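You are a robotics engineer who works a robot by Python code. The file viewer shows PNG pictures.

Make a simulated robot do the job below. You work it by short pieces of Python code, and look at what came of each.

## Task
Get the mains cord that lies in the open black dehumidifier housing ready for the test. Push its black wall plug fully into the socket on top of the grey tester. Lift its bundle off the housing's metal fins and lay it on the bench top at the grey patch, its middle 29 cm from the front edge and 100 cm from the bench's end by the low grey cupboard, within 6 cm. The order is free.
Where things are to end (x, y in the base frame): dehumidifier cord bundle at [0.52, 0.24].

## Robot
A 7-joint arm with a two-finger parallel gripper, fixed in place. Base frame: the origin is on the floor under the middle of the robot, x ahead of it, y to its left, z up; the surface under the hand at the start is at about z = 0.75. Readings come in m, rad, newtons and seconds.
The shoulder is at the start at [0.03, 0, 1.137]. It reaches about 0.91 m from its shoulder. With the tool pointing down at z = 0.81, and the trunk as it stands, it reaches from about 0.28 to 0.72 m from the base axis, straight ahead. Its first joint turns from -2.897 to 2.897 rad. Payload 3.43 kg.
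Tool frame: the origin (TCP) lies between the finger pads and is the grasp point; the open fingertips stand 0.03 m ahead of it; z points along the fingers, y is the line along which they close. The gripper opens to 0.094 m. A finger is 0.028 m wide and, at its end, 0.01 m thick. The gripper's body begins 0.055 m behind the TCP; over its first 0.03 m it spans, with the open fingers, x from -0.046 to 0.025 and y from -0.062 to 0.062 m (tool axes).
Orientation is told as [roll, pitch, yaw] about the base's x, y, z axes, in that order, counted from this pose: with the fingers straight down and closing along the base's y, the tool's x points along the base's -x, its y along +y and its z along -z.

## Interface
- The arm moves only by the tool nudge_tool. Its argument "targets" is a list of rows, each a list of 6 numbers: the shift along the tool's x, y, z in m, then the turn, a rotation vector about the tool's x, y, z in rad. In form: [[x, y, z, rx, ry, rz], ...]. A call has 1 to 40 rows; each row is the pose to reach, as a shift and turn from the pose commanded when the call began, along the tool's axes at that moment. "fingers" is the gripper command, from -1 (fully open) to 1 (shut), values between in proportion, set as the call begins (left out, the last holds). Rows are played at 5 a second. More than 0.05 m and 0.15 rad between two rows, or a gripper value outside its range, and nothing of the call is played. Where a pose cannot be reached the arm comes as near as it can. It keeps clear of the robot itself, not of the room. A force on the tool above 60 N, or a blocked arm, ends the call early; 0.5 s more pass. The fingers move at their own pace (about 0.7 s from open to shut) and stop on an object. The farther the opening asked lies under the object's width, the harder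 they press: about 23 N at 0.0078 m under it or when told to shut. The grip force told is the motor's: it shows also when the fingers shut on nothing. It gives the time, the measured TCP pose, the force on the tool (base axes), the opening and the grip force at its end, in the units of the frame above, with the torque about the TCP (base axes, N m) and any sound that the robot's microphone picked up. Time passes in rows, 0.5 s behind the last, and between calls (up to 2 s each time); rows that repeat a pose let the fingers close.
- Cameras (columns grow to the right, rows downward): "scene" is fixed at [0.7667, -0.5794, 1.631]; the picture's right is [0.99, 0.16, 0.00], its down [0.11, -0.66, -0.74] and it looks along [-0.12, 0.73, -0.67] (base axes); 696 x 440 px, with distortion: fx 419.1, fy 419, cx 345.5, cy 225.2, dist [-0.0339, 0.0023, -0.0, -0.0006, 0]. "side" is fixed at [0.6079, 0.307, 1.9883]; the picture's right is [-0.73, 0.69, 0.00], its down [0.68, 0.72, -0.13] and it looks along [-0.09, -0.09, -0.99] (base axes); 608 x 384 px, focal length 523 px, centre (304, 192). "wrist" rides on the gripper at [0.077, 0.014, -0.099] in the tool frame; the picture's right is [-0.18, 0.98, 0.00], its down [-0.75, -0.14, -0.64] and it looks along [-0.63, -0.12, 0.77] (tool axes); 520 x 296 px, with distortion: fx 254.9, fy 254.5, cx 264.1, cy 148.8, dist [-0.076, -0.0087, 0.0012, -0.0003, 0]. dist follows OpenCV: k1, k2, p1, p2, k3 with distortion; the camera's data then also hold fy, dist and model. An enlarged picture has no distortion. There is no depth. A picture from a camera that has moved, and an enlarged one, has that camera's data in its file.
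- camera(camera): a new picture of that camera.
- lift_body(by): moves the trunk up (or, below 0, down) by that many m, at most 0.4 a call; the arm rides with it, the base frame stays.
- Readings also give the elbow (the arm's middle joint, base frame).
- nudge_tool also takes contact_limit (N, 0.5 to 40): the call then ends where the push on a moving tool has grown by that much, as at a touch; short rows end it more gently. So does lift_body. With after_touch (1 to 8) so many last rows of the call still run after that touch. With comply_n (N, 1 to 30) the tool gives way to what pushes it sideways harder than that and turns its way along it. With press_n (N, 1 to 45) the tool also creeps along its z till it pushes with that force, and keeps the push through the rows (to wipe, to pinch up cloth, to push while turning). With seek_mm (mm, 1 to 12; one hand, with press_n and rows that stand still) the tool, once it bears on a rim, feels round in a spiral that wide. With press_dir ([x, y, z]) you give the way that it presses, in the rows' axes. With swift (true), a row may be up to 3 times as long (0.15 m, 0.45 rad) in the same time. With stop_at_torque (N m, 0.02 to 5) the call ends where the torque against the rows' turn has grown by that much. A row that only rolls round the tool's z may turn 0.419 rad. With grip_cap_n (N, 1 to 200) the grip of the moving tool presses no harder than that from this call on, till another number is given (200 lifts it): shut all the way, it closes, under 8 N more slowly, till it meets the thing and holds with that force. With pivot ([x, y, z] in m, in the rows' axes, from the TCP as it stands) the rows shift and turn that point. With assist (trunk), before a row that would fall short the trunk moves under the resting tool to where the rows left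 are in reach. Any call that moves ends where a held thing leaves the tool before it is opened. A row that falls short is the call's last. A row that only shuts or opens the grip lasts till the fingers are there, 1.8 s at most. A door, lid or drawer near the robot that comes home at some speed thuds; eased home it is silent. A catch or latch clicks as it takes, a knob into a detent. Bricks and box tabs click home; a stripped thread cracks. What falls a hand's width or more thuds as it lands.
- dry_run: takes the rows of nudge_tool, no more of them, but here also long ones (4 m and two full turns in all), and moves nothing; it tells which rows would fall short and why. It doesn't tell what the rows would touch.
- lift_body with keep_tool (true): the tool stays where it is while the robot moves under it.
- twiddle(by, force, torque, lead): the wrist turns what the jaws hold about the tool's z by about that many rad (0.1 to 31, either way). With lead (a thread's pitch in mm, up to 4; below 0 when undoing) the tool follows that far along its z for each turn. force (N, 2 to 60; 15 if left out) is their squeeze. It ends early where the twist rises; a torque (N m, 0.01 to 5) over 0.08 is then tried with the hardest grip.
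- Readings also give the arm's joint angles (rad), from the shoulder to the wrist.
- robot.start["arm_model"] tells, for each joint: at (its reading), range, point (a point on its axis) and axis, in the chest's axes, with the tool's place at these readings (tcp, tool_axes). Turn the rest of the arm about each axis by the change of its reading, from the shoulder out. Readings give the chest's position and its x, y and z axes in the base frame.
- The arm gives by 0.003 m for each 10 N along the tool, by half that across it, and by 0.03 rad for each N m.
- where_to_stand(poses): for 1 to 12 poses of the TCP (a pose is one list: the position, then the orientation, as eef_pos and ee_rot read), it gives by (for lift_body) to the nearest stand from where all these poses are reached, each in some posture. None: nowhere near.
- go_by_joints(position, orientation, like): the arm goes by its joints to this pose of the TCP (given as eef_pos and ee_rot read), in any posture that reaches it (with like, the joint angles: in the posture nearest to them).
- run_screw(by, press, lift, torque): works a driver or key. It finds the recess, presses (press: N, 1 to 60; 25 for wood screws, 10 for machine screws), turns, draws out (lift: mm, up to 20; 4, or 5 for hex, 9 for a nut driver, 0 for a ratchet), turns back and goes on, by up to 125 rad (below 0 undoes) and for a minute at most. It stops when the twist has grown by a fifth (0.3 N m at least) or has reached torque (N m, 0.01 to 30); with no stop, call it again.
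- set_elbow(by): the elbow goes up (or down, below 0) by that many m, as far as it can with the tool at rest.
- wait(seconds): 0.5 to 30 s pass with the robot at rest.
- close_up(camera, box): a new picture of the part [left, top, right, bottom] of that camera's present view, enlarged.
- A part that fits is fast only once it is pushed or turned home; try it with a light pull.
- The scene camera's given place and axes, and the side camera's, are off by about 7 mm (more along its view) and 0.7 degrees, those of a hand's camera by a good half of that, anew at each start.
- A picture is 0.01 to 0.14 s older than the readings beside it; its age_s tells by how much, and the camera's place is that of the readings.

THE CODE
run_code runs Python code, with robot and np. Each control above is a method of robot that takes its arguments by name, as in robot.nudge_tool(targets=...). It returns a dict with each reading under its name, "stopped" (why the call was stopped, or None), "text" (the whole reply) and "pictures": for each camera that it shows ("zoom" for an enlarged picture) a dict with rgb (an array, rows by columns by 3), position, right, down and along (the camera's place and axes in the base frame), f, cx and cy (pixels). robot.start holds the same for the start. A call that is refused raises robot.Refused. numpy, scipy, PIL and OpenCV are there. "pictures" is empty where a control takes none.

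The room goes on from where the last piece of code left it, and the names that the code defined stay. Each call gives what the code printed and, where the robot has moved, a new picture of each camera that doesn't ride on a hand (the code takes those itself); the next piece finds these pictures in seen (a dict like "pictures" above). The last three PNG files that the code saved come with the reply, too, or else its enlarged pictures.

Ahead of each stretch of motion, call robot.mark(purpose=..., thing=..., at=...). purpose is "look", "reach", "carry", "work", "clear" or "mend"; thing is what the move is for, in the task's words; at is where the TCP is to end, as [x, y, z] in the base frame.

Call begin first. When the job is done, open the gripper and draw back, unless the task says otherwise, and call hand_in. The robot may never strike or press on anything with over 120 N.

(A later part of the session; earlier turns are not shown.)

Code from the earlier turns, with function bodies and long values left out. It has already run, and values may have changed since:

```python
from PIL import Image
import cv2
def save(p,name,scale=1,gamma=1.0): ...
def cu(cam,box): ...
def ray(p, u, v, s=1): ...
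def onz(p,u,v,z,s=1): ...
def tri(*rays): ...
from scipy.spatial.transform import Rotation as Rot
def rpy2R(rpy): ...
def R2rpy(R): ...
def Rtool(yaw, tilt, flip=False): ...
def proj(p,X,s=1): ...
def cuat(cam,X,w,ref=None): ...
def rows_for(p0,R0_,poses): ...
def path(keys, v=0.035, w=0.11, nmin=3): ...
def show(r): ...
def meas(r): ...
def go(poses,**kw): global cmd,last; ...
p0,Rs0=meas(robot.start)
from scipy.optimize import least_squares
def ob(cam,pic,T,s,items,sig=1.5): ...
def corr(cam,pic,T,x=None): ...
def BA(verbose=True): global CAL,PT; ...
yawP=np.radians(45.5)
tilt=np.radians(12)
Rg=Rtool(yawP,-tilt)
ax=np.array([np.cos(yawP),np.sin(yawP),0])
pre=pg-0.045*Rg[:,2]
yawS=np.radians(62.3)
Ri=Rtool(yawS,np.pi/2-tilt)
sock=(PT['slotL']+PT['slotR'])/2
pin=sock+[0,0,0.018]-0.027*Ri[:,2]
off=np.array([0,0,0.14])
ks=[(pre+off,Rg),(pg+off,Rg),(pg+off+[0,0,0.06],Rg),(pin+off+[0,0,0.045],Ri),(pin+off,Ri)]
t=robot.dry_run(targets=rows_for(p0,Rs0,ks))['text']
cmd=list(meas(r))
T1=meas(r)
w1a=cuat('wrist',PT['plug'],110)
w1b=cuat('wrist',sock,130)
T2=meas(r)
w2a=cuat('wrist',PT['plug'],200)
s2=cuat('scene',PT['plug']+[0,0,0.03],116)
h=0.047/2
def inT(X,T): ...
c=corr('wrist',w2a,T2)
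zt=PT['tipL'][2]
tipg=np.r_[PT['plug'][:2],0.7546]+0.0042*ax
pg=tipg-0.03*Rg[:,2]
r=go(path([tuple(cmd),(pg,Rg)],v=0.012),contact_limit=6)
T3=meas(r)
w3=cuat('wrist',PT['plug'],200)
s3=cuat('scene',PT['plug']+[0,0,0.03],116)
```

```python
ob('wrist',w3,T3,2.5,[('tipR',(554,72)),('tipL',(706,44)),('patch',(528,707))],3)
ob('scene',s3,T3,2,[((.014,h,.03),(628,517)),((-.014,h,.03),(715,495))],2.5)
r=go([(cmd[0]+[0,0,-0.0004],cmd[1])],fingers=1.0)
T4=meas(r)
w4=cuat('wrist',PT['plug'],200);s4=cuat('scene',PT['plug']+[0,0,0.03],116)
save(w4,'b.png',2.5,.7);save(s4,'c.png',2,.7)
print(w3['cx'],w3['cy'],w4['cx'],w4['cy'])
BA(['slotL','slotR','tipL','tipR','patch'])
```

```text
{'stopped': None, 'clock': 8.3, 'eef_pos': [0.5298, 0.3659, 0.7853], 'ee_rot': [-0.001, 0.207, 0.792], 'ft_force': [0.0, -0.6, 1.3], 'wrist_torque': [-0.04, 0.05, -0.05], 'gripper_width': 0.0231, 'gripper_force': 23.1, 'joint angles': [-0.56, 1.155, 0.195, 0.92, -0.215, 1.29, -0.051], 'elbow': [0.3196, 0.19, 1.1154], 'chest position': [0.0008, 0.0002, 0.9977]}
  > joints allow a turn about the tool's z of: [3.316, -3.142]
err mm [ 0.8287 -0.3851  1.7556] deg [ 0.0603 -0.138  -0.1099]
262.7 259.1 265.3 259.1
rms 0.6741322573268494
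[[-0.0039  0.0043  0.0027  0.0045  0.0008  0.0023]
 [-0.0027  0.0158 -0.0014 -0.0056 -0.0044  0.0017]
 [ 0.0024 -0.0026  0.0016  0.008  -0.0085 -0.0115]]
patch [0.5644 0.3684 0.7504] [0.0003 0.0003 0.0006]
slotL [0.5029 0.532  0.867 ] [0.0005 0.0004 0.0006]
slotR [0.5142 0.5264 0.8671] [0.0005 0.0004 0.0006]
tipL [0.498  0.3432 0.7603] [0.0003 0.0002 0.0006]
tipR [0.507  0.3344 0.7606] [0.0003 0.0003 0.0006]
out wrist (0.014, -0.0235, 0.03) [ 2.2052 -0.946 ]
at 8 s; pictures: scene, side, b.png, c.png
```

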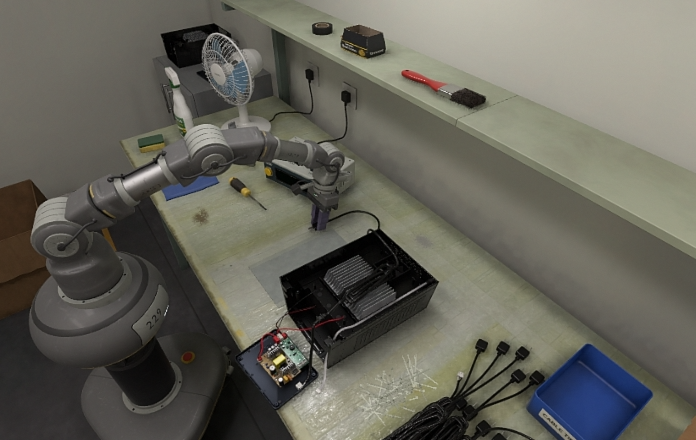

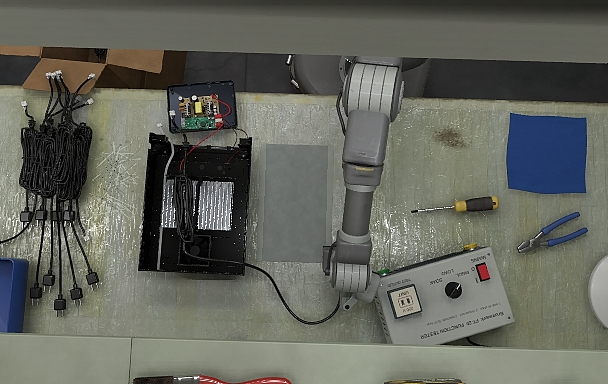

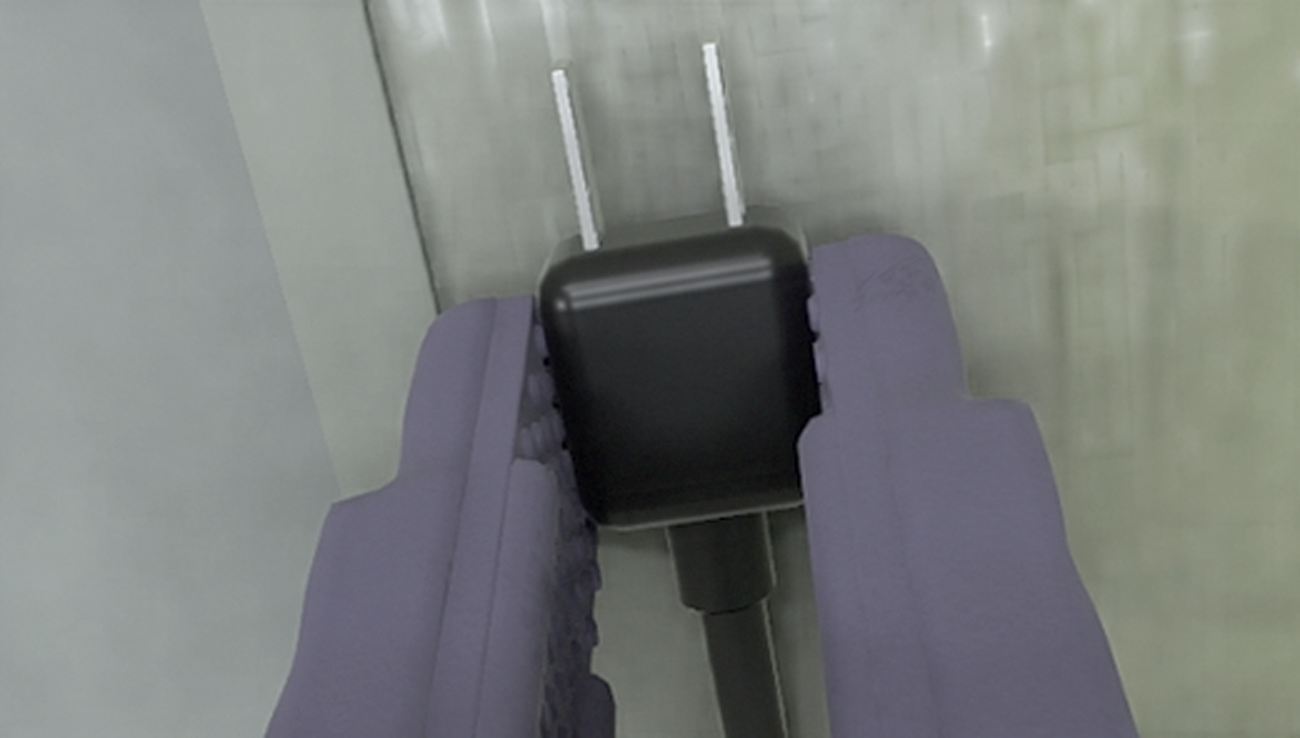

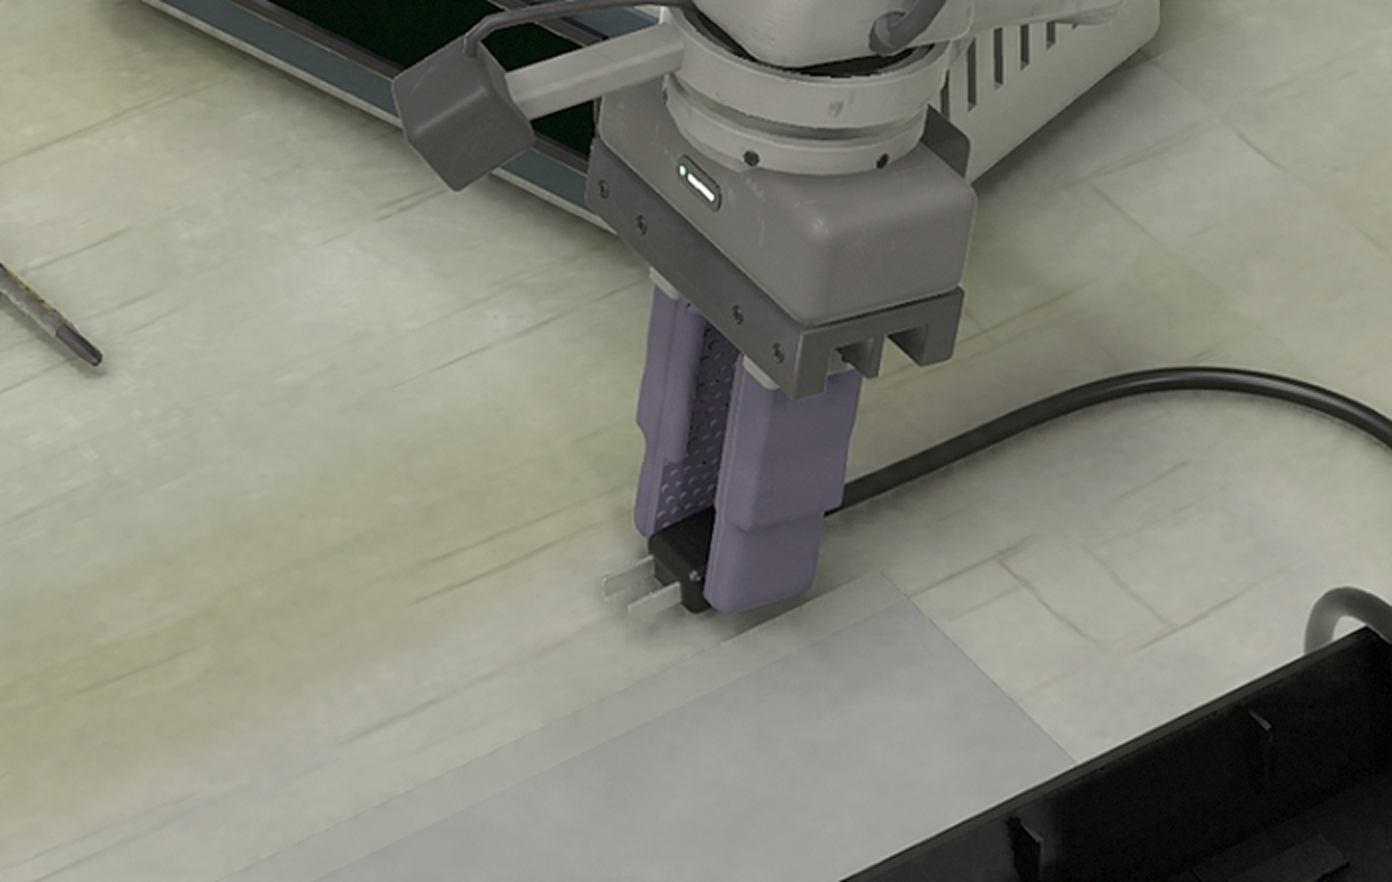

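```python
tipT=np.array([0.0318,0,0.0333]); bT=np.array([np.cos(tilt),0,np.sin(tilt)])
sock=(PT['slotL']+PT['slotR'])/2
a=PT['cBR']+PT['cBL']-PT['cFR']-PT['cFL'];b=PT['cFL']+PT['cBL']-PT['cFR']-PT['cBR']
yawS=(np.arctan2(a[1],a[0])+np.arctan2(b[1],b[0])-np.pi/2)/2;print(np.degrees(yawS))
eS=np.array([np.cos(yawS),np.sin(yawS),0]);eL=np.array([-eS[1],eS[0],0]);ez=np.array([0,0,1.])
Ri=Rtool(yawS,np.pi/2-tilt)
def kp(tip,f):
    R=Rtool(yawP+(yawS-yawP)*min(1,f*1.2),-tilt+f*np.pi/2);return (np.array(tip)-R@tipT,R)
t0=cmd[0]+cmd[1]@tipT
keys=[tuple(cmd),kp(t0+[0,0.002,0.035],0.04),kp([0.503,0.385,0.865],0.45),kp([0.507,0.485,0.897],0.88),kp(sock+[0,0,0.013],1)]
P=path(keys,v=0.025,w=0.11)
for p,R in P:
    f=lambda X:np.round([(X-sock)@eS,(X-sock)@eL,X[2]],3)
    print(f(p+R@tipT),f(p+R@[0.085,0.014,-0.099]))
t=robot.dry_run(targets=rows_for(*cmd,P))['text'];print(t);assert 'every row' in t
robot.mark(purpose='carry',thing='black wall plug',at=list(map(float,P[-1][0])))
r=go(P);T5=meas(r)
w5=cuat('wrist',T5[0]+T5[1]@tipT,200);s5=cuat('scene',sock+[0,0,0.02],116);d5=cuat('side',sock,100)
save(w5,'a.png',2.5,.7);save(s5,'b.png',2,.8);save(d5,'c.png',2,.8)
```

```text
62.44670298462459
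[-0.171 -0.082  0.767] [-0.193 -0.061  0.907]
[-0.17  -0.082  0.786] [-0.196 -0.06   0.925]
[-0.167 -0.081  0.802] [-0.205 -0.057  0.938]
[-0.163 -0.079  0.816] [-0.214 -0.053  0.948]
[-0.158 -0.076  0.83 ] [-0.223 -0.049  0.955]
[-0.151 -0.072  0.842] [-0.229 -0.044  0.959]
[-0.144 -0.068  0.852] [-0.234 -0.039  0.961]
[-0.136 -0.064  0.861] [-0.236 -0.035  0.959]
[-0.127 -0.06   0.867] [-0.237 -0.032  0.954]
[-0.117 -0.055  0.873] [-0.236 -0.029  0.948]
[-0.104 -0.05   0.879] [-0.231 -0.025  0.941]
[-0.091 -0.043  0.884] [-0.224 -0.021  0.933]
[-0.076 -0.036  0.89 ] [-0.214 -0.016  0.924]
[-0.06  -0.029  0.894] [-0.201 -0.011  0.914]
[-0.043 -0.021  0.897] [-0.186 -0.006  0.902]
[-0.024 -0.011  0.893] [-0.166  0.003  0.883]
[-0.008 -0.004  0.884] [-0.149  0.01   0.865]
[-0.    0.    0.88] [-0.14   0.014  0.856]
every row is in reach
{'stopped': None, 'clock': 12.5, 'eef_pos': [0.495, 0.5064, 0.9187], 'ee_rot': [0.01, -1.36, 1.076], 'ft_force': [0.9, -0.1, 0.6], 'wrist_torque': [0.02, 0.02, 0.0], 'gripper_width': 0.0231, 'gripper_force': 22.7, 'joint angles': [-0.166, 0.974, 0.78, 1.787, -0.34, -0.634, -0.428], 'elbow': [0.3392, 0.0759, 1.1808], 'chest position': [0.0009, 0.0003, 0.9977]}
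  > joints allow a turn about the tool's z of: [5.411, -5.061]
err mm [-1.5601  0.2312  0.6014] deg [-0.0127  0.142  -0.2361]
at 12 s; pictures: scene, side, a.png, b.png, c.png
```

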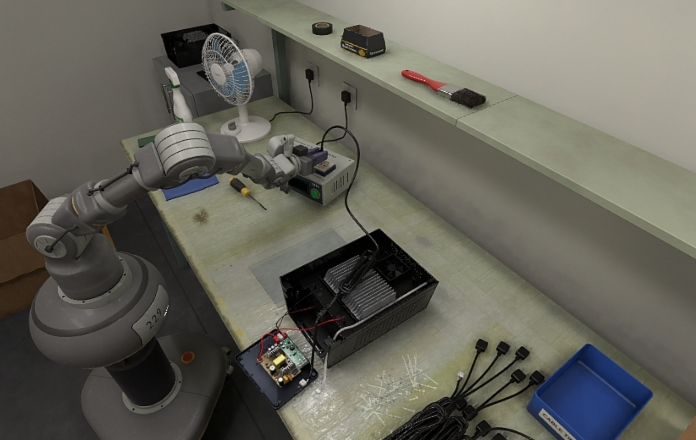

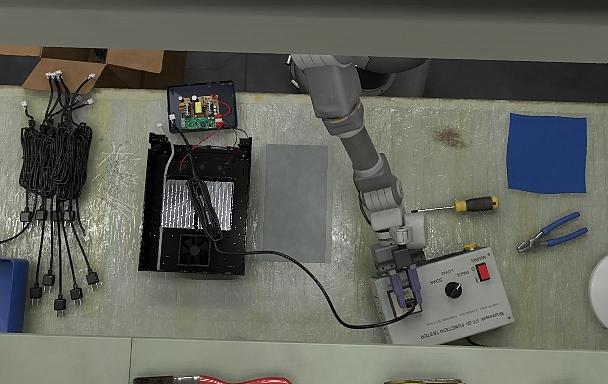

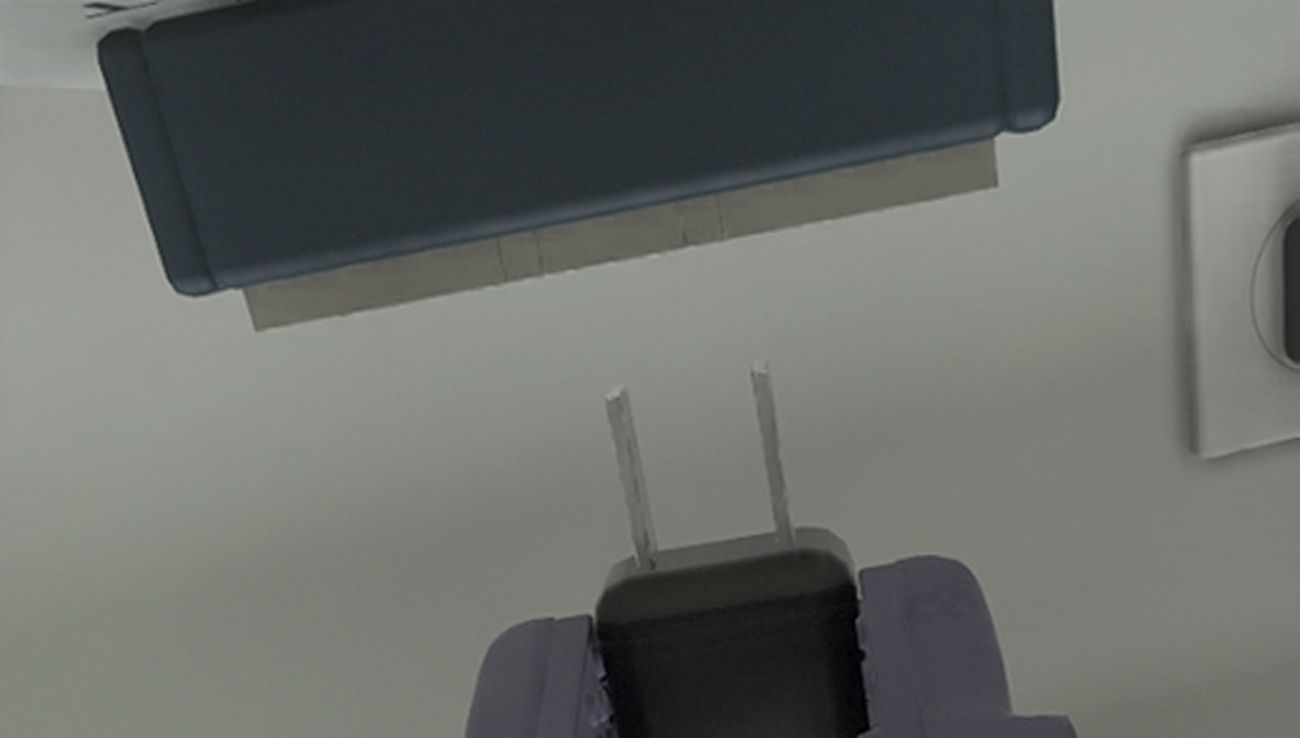

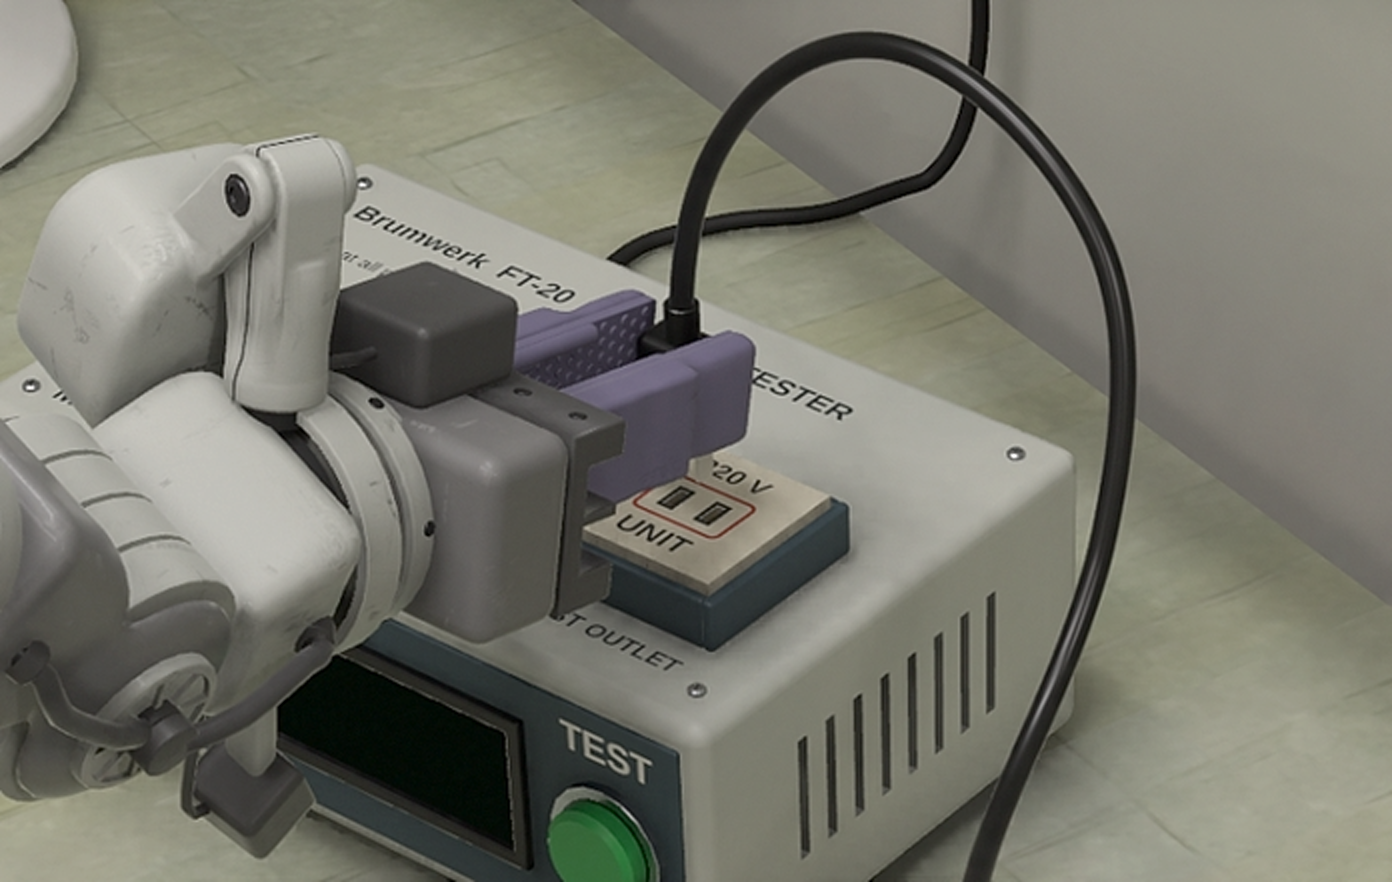

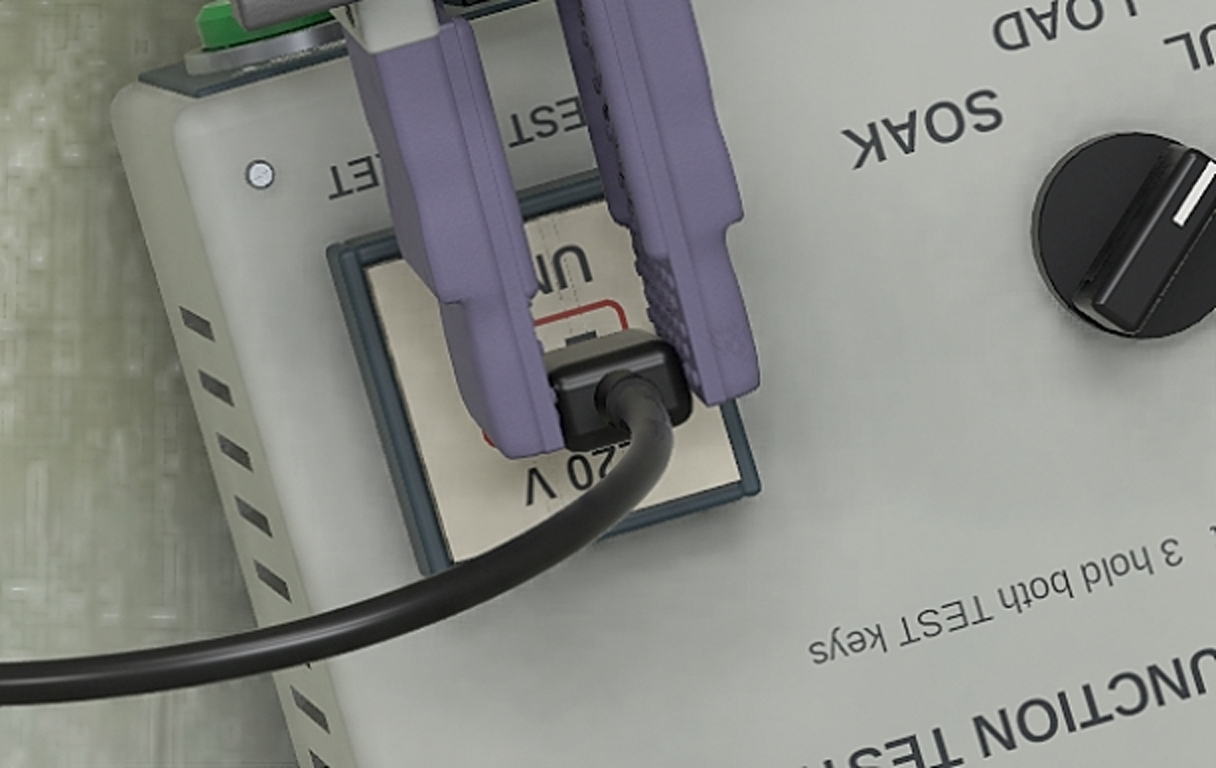

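```python
def S(X): X=np.array(X)-sock;return np.round(1000*np.array([X@eS,X@eL,X[2]]),2)
Tc=tuple(cmd)
cw=corr('wrist',w5,T5);cs=corr('scene',s5,T5);cd=corr('side',d5,T5)
# in-hand change
for pic,T,pp in((w4,T4,[(558,71),(710,44),(592,248),(737,224)]),(w5,T5,[(613,400),(758,375),(647,570),(786,545)])):
    print([np.round([(u/2.5-pic['cx'])/pic['f']*140,(v/2.5-pic['cy'])/pic['f']*140],2) for u,v in pp], T[1].T@(pic['position']-T[0]))
print('pred corners',proj(cw,[PT['cFR'],PT['cFL']],2.5), S(PT['cFR']),S(PT['cFL']),S(PT['cBR']),S(PT['cBL']))
cF=[sock-0.026*eS-0.026*eL,sock-0.026*eS+0.026*eL]
def res(d):
    q=dict(cw);q['position']=cw['position']+d
    return (proj(q,cF,2.5)-[[257,331],[998,185]]).ravel()
s=least_squares(res,np.zeros(3),x_scale=1e-3);print('delta',S(sock+s.x),s.fun)
q=dict(cw);q['position']=cw['position']+s.x
for uv in((616,394),(759,369),(649,563),(787,539)):
    o,d=ray(q,*uv,2.5);print('wrist',S(o+d*((sock-o)@eS)/(d@eS)))
print('tip by reading',S(T5[0]+T5[1]@tipT),'with delta',S(T5[0]+s.x+T5[1]@tipT))
print('scene slotR',proj(cs,PT['slotR'],2),'side cFR',proj(cd,PT['cFR'],2))
o,d=ray(cs,703,482,2);print('scene blade tip',S(o+d*((sock-0.0063*eL-o)@eL)/(d@eL)))
print('relief top',S(tri(ray(cs,681,305,2),ray(cd,634,404,2))[0]))
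print('rear face',S(onz(cd,626,396,sock[2]+0.013+0.041,2)))
print('finger L corner',S(tri(ray(cs,655,298,2),ray(cd,707,406,2))[0]),S(T5[0]+T5[1]@[-.014,.0125,.03]))
print('finger R corner',S(tri(ray(cs,728,331,2),ray(cd,565,448,2))[0]),S(T5[0]+T5[1]@[-.014,-.0125,.03]))
def crop(p,box,s0,k,name,g=.7):
    l,t,r_,b=[int(x/s0) for x in box];save(p['rgb'][t:b,l:r_],name,k,g)
crop(s5,(580,280,860,600),2,6,'a.png');crop(d5,(460,260,800,520),2,6,'b.png',.6)
```

```text
[array([ -9.17, -50.27]), array([  4.07, -52.62]), array([ -6.21, -34.84]), array([  6.43, -36.93])] [ 0.0767  0.0145 -0.0988]
[array([ -9.29, -50.11]), array([  3.76, -52.36]), array([ -6.23, -34.81]), array([  6.28, -37.06])] [ 0.0773  0.0135 -0.1003]
pred corners [[ 241.8855  308.935 ]
 [1006.5763  157.4065]] [-26.34 -26.27  -0.17] [-26.07  25.83  -0.6 ] [ 25.81 -26.12   0.18] [26.05 26.18 -1.27]
delta [-2.34  0.56 -1.27] [-0.7343 -3.9405  0.6921  3.7141]
wrist [ 0.   -5.23 12.02]
wrist [-0.    7.38 12.03]
wrist [ 0.   -5.2  26.95]
wrist [-0.    7.59 26.8 ]
tip by reading [-0.57  1.46 13.57] with delta [-2.91  2.03 12.3 ]
scene slotR [[713.5773 513.9633]] side cFR [[366.1923 267.0108]]
scene blade tip [-3.7  -6.3  12.18]
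relief top [-0.41  1.18 62.04]
rear face [-0.62  1.38 54.  ]
finger L corner [ 3.75 13.54 57.4 ] [ 5.84 13.84 59.07]
finger R corner [  4.04 -10.82  56.57] [  5.74 -11.16  59.02]
at 12 s; pictures: a.png, b.png
```

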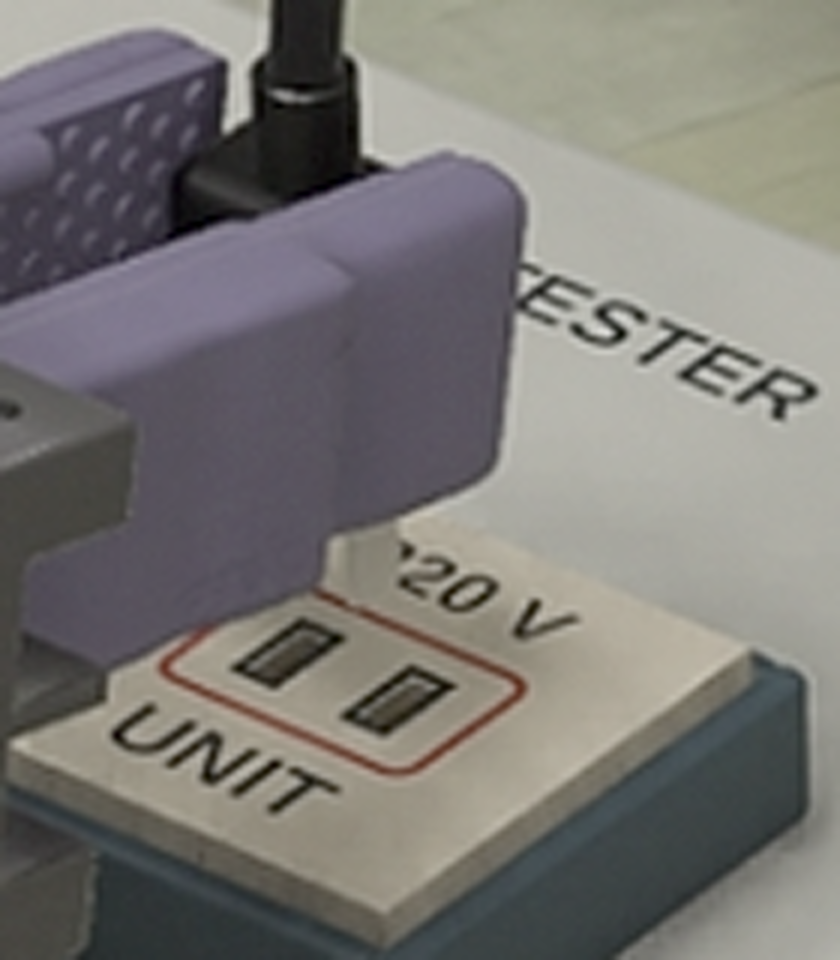

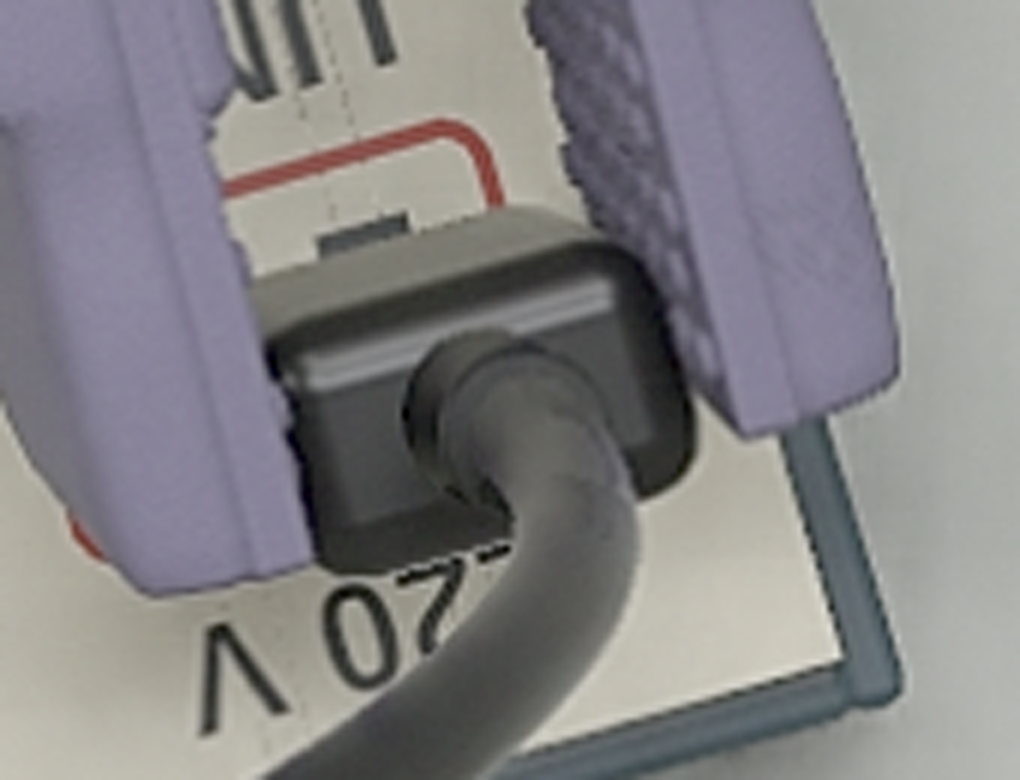

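```python
w5b=cuat('wrist',T5[0]+T5[1]@inT(PT['plug'],T4),200);print(w5b['cx'],w5b['cy'])
A=np.hstack([w4['rgb'][:,180:370],w5b['rgb'][:,180:370]]);save(A,'a.png',3.5,.55)
def boxedges(c,hs):
    E=[]
    for i in range(3):
        j,k=[x for x in range(3) if x!=i]
        for a in(-1,1):
            for b in(-1,1):
                p=np.array(c,float);p[j]+=a*hs[j];p[k]+=b*hs[k];q=p.copy();p[i]-=hs[i];q[i]+=hs[i];E.append((p,q))
    return E
def plugE():
    E=boxedges([0,6.3,7.7],[3.15,.7,7.7])+boxedges([0,-6.3,7.7],[3.15,.7,7.7])+boxedges([0,0,28.3],[7,12,12.9])
    for z in(41.2,51.2):
        c=[np.array([4.5*np.cos(t),4.5*np.sin(t),z]) for t in np.linspace(0,2*np.pi,17)];E+=list(zip(c[:-1],c[1:]))
    return E
def overlay(pic,off,box,k=8,pitch=0,g=.7):
    l,t,r_,b=box;im=(255*(pic['rgb'][t:b,l:r_]/255.)**g).astype(np.uint8);im=cv2.resize(im,None,fx=k,fy=k,interpolation=cv2.INTER_CUBIC)
    M=np.c_[eS,eL,ez];Q=Rot.from_euler('y',pitch,degrees=True).as_matrix()
    for p,q in plugE():
        uv=proj(pic,[sock+M@(Q@x+off)/1000 for x in(p,q)],k)-[l*k,t*k]
        cv2.line(im,tuple(np.round(uv[0]).astype(int)),tuple(np.round(uv[1]).astype(int)),(0,255,0),1,cv2.LINE_AA)
    for p,q in boxedges([0,6.3,0],[5.5,2.8,0])+boxedges([0,-6.3,0],[5.5,2.8,0])+boxedges([0,0,0],[26,26,0]):
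        uv=proj(pic,[sock+M@x/1000 for x in(p,q)],k)-[l*k,t*k]
        cv2.line(im,tuple(np.round(uv[0]).astype(int)),tuple(np.round(uv[1]).astype(int)),(255,0,255),1,cv2.LINE_AA)
    return im
o=np.array([-0.8,1.3,12.])
Image.fromarray(overlay(cs,o,(300,140,420,275),7)).save('b.png');Image.fromarray(overlay(cd,o,(240,140,390,260),7,g=.6)).save('c.png')
```

```text
259.9 261.4
at 12 s; pictures: a.png, b.png, c.png
```

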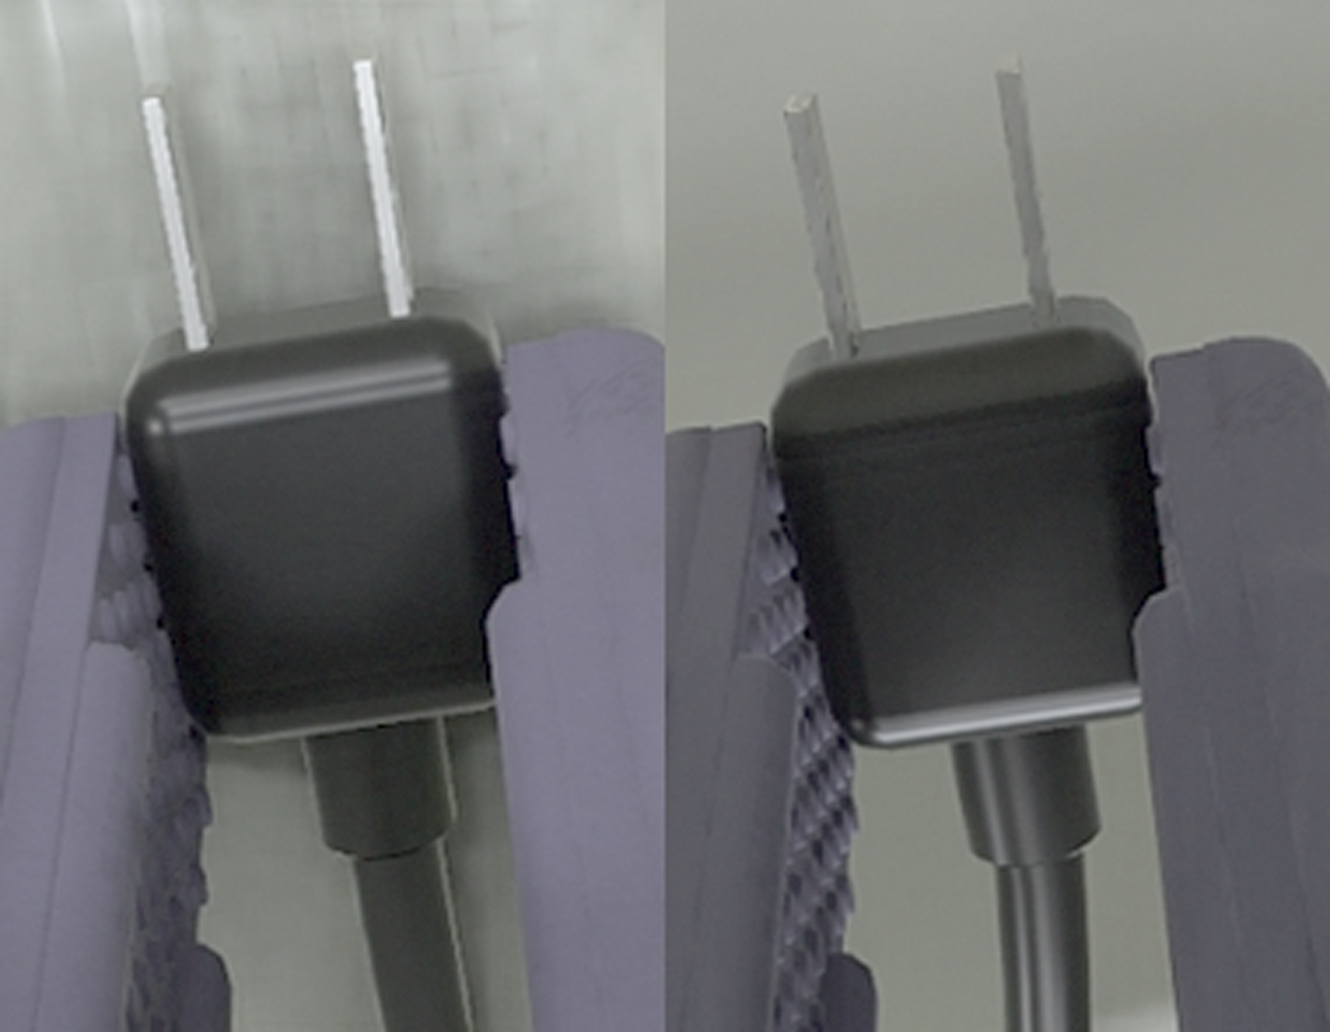

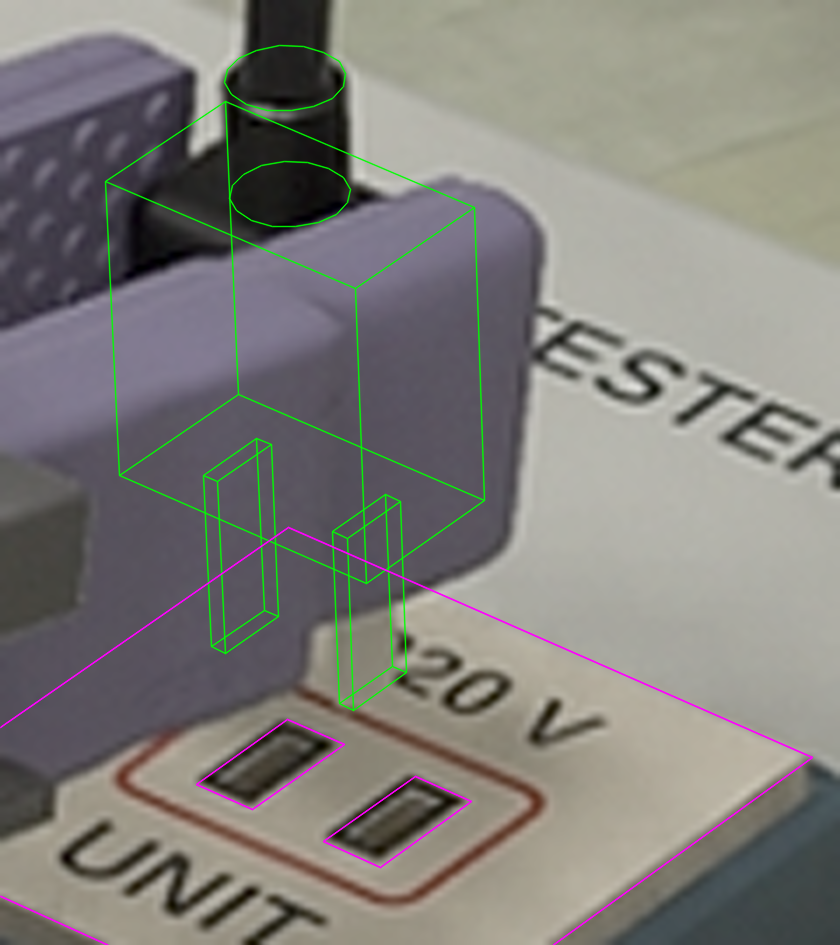

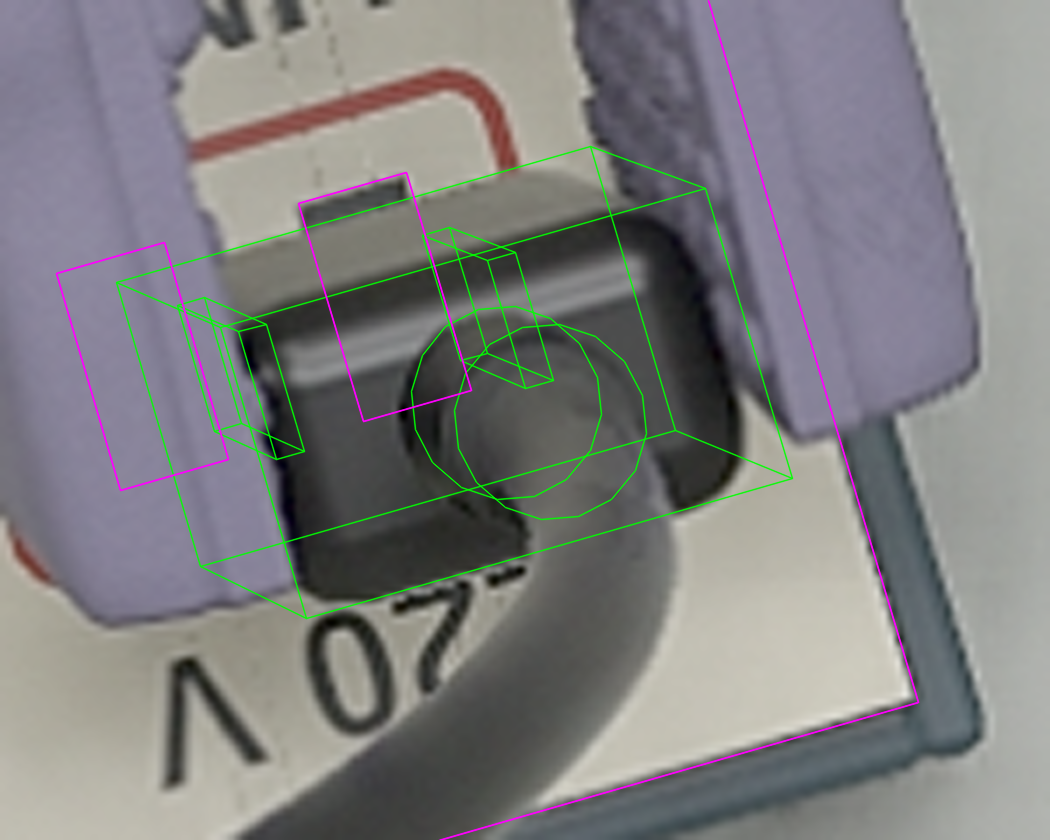

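```python
tipc=cmd[0]+cmd[1]@tipT
Ri2=Rtool(yawS,np.pi/2-tilt+np.radians(1.1))
tip2=tipc+0.0017*eS-0.00115*eL-0.010*ez
robot.mark(purpose='work',thing='black wall plug into the socket on the tester',at=list(map(float,tip2-0.0175*ez-Ri2@tipT)))
r=go(path([tuple(cmd),(tip2-Ri2@tipT,Ri2)],v=0.011));T6=meas(r)
w6=cuat('wrist',T6[0]+T6[1]@tipT,200);s6=cuat('scene',sock+[0,0,0.02],116);d6=cuat('side',sock,100)
cs=corr('scene',s6,T6);cd=corr('side',d6,T6);o=np.array([0,0,2.])
save(w6,'a.png',2.5,.7)
Image.fromarray(overlay(cs,o,(300,150,420,285),7)).save('b.png');Image.fromarray(overlay(cd,o,(230,140,390,260),7,g=.6)).save('c.png')
```

```text
{'stopped': None, 'clock': 13.3, 'eef_pos': [0.4975, 0.5065, 0.9091], 'ee_rot': [0.005, -1.379, 1.086], 'ft_force': [0.2, -0.6, -0.9], 'wrist_torque': [-0.02, 0.06, 0.01], 'gripper_width': 0.0231, 'gripper_force': 22.7, 'joint angles': [-0.162, 1.011, 0.78, 1.777, -0.377, -0.66, -0.428], 'elbow': [0.3451, 0.0785, 1.1667], 'chest position': [0.0009, 0.0002, 0.9977]}
  > joints allow a turn about the tool's z of: [5.411, -4.887]
err mm [-0.5306 -0.001   1.5068] deg [-0.0537  0.0896  0.0578]
at 13 s; pictures: scene, side, a.png, b.png, c.png
```

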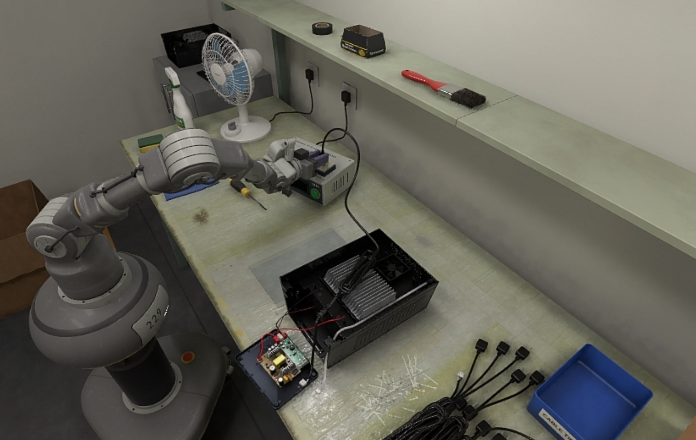

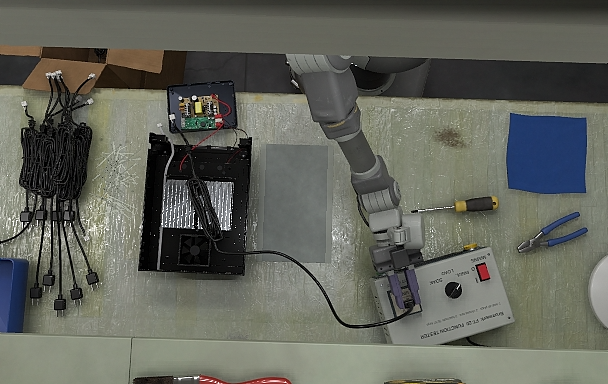

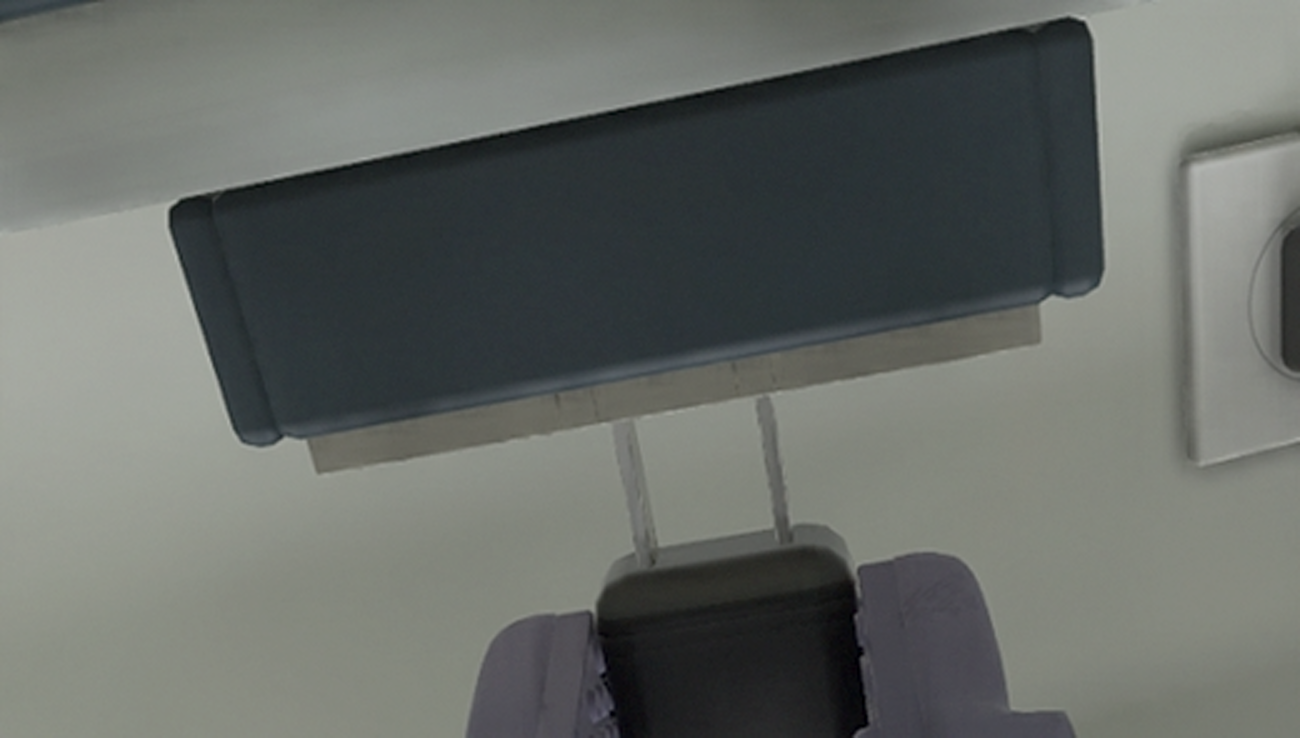

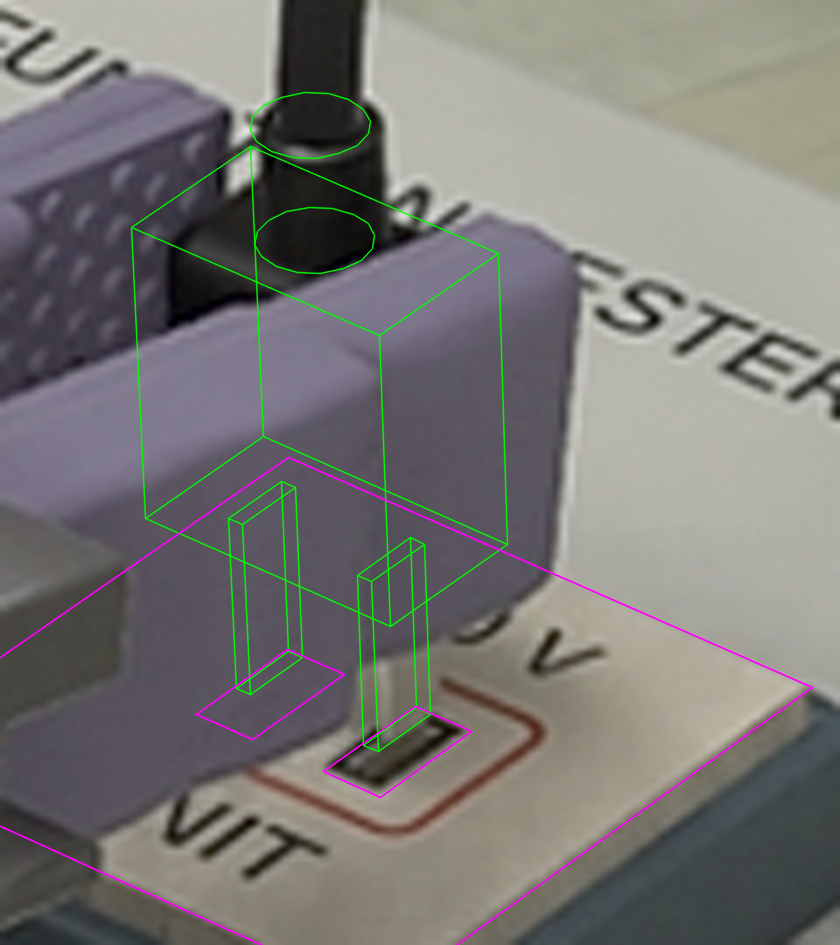

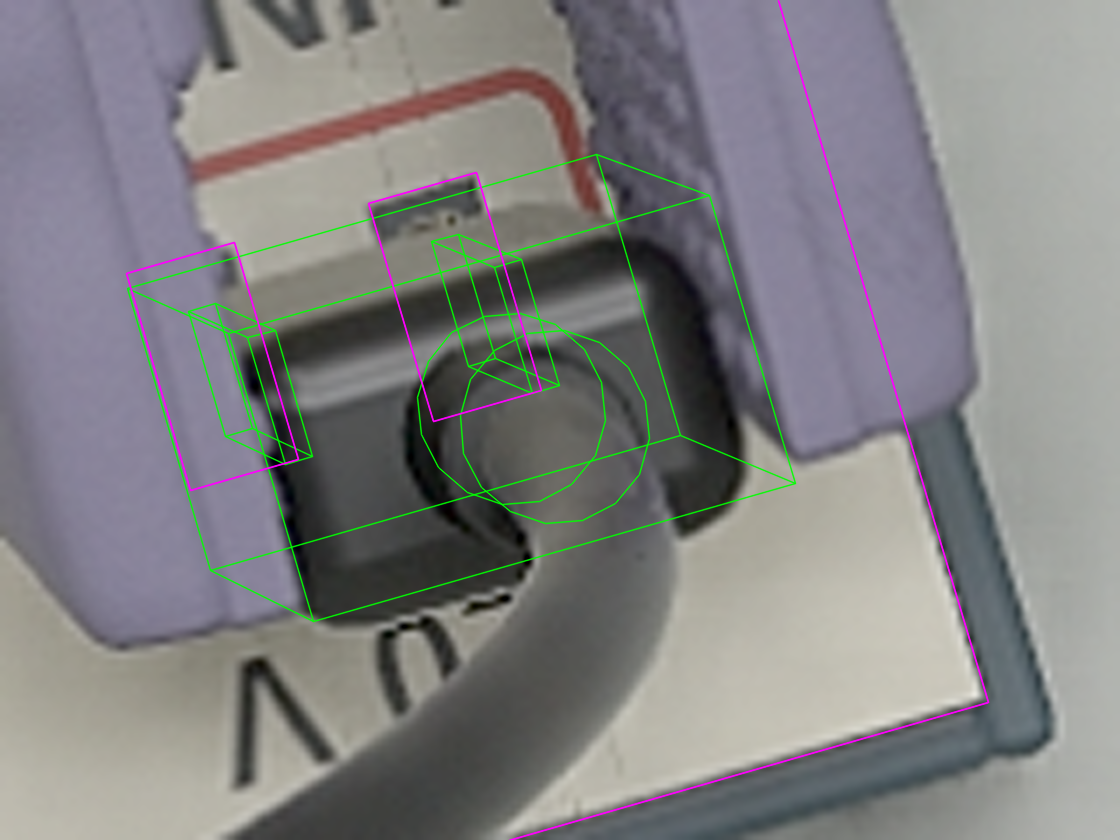

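```python
def avg(cam,X,w,n=6):
    ps=[cuat(cam,X,w) for _ in range(n)];q=dict(ps[0]);q['rgb']=np.mean([p['rgb'].astype(float) for p in ps],0);return q
s6b=avg('scene',sock+[0,0,0.005],30,2)
print(s6b['f'])
save(s6b,'a.png',1.8,.9)
A=np.hstack([s5['rgb'][220:280,335:375],s6['rgb'][220:280,335:375]]).astype(float);A=np.clip((A-60)*2,0,255);save(A,'b.png',14)
cw=corr('wrist',w6,T6)
def res(d):
    q=dict(cw);q['position']=cw['position']+d
    return (proj(q,cF,2.5)-[[319,474],[1041,342]]).ravel()
s=least_squares(res,np.zeros(3),x_scale=1e-3);print('delta',S(sock+s.x),s.fun)
q=dict(cw);q['position']=cw['position']+s.x
for uv in((624,426),(765,404),(648,558),(785,534)):
    o,d=ray(q,*uv,2.5);print('wrist',S(o+d*((sock-o)@eS)/(d@eS)))
print(S(T6[0]+T6[1]@tipT))
```

```text
6307.5
delta [-2.47  0.31 -0.48] [-0.7253 -4.2402  0.6865  4.0134]
wrist [-0.   -6.73  5.07]
wrist [-0.    5.7   5.24]
wrist [-0.   -6.85 16.79]
wrist [-0.    5.77 16.6 ]
[ 1.4  -0.62  4.47]
at 13 s; pictures: a.png, b.png
```

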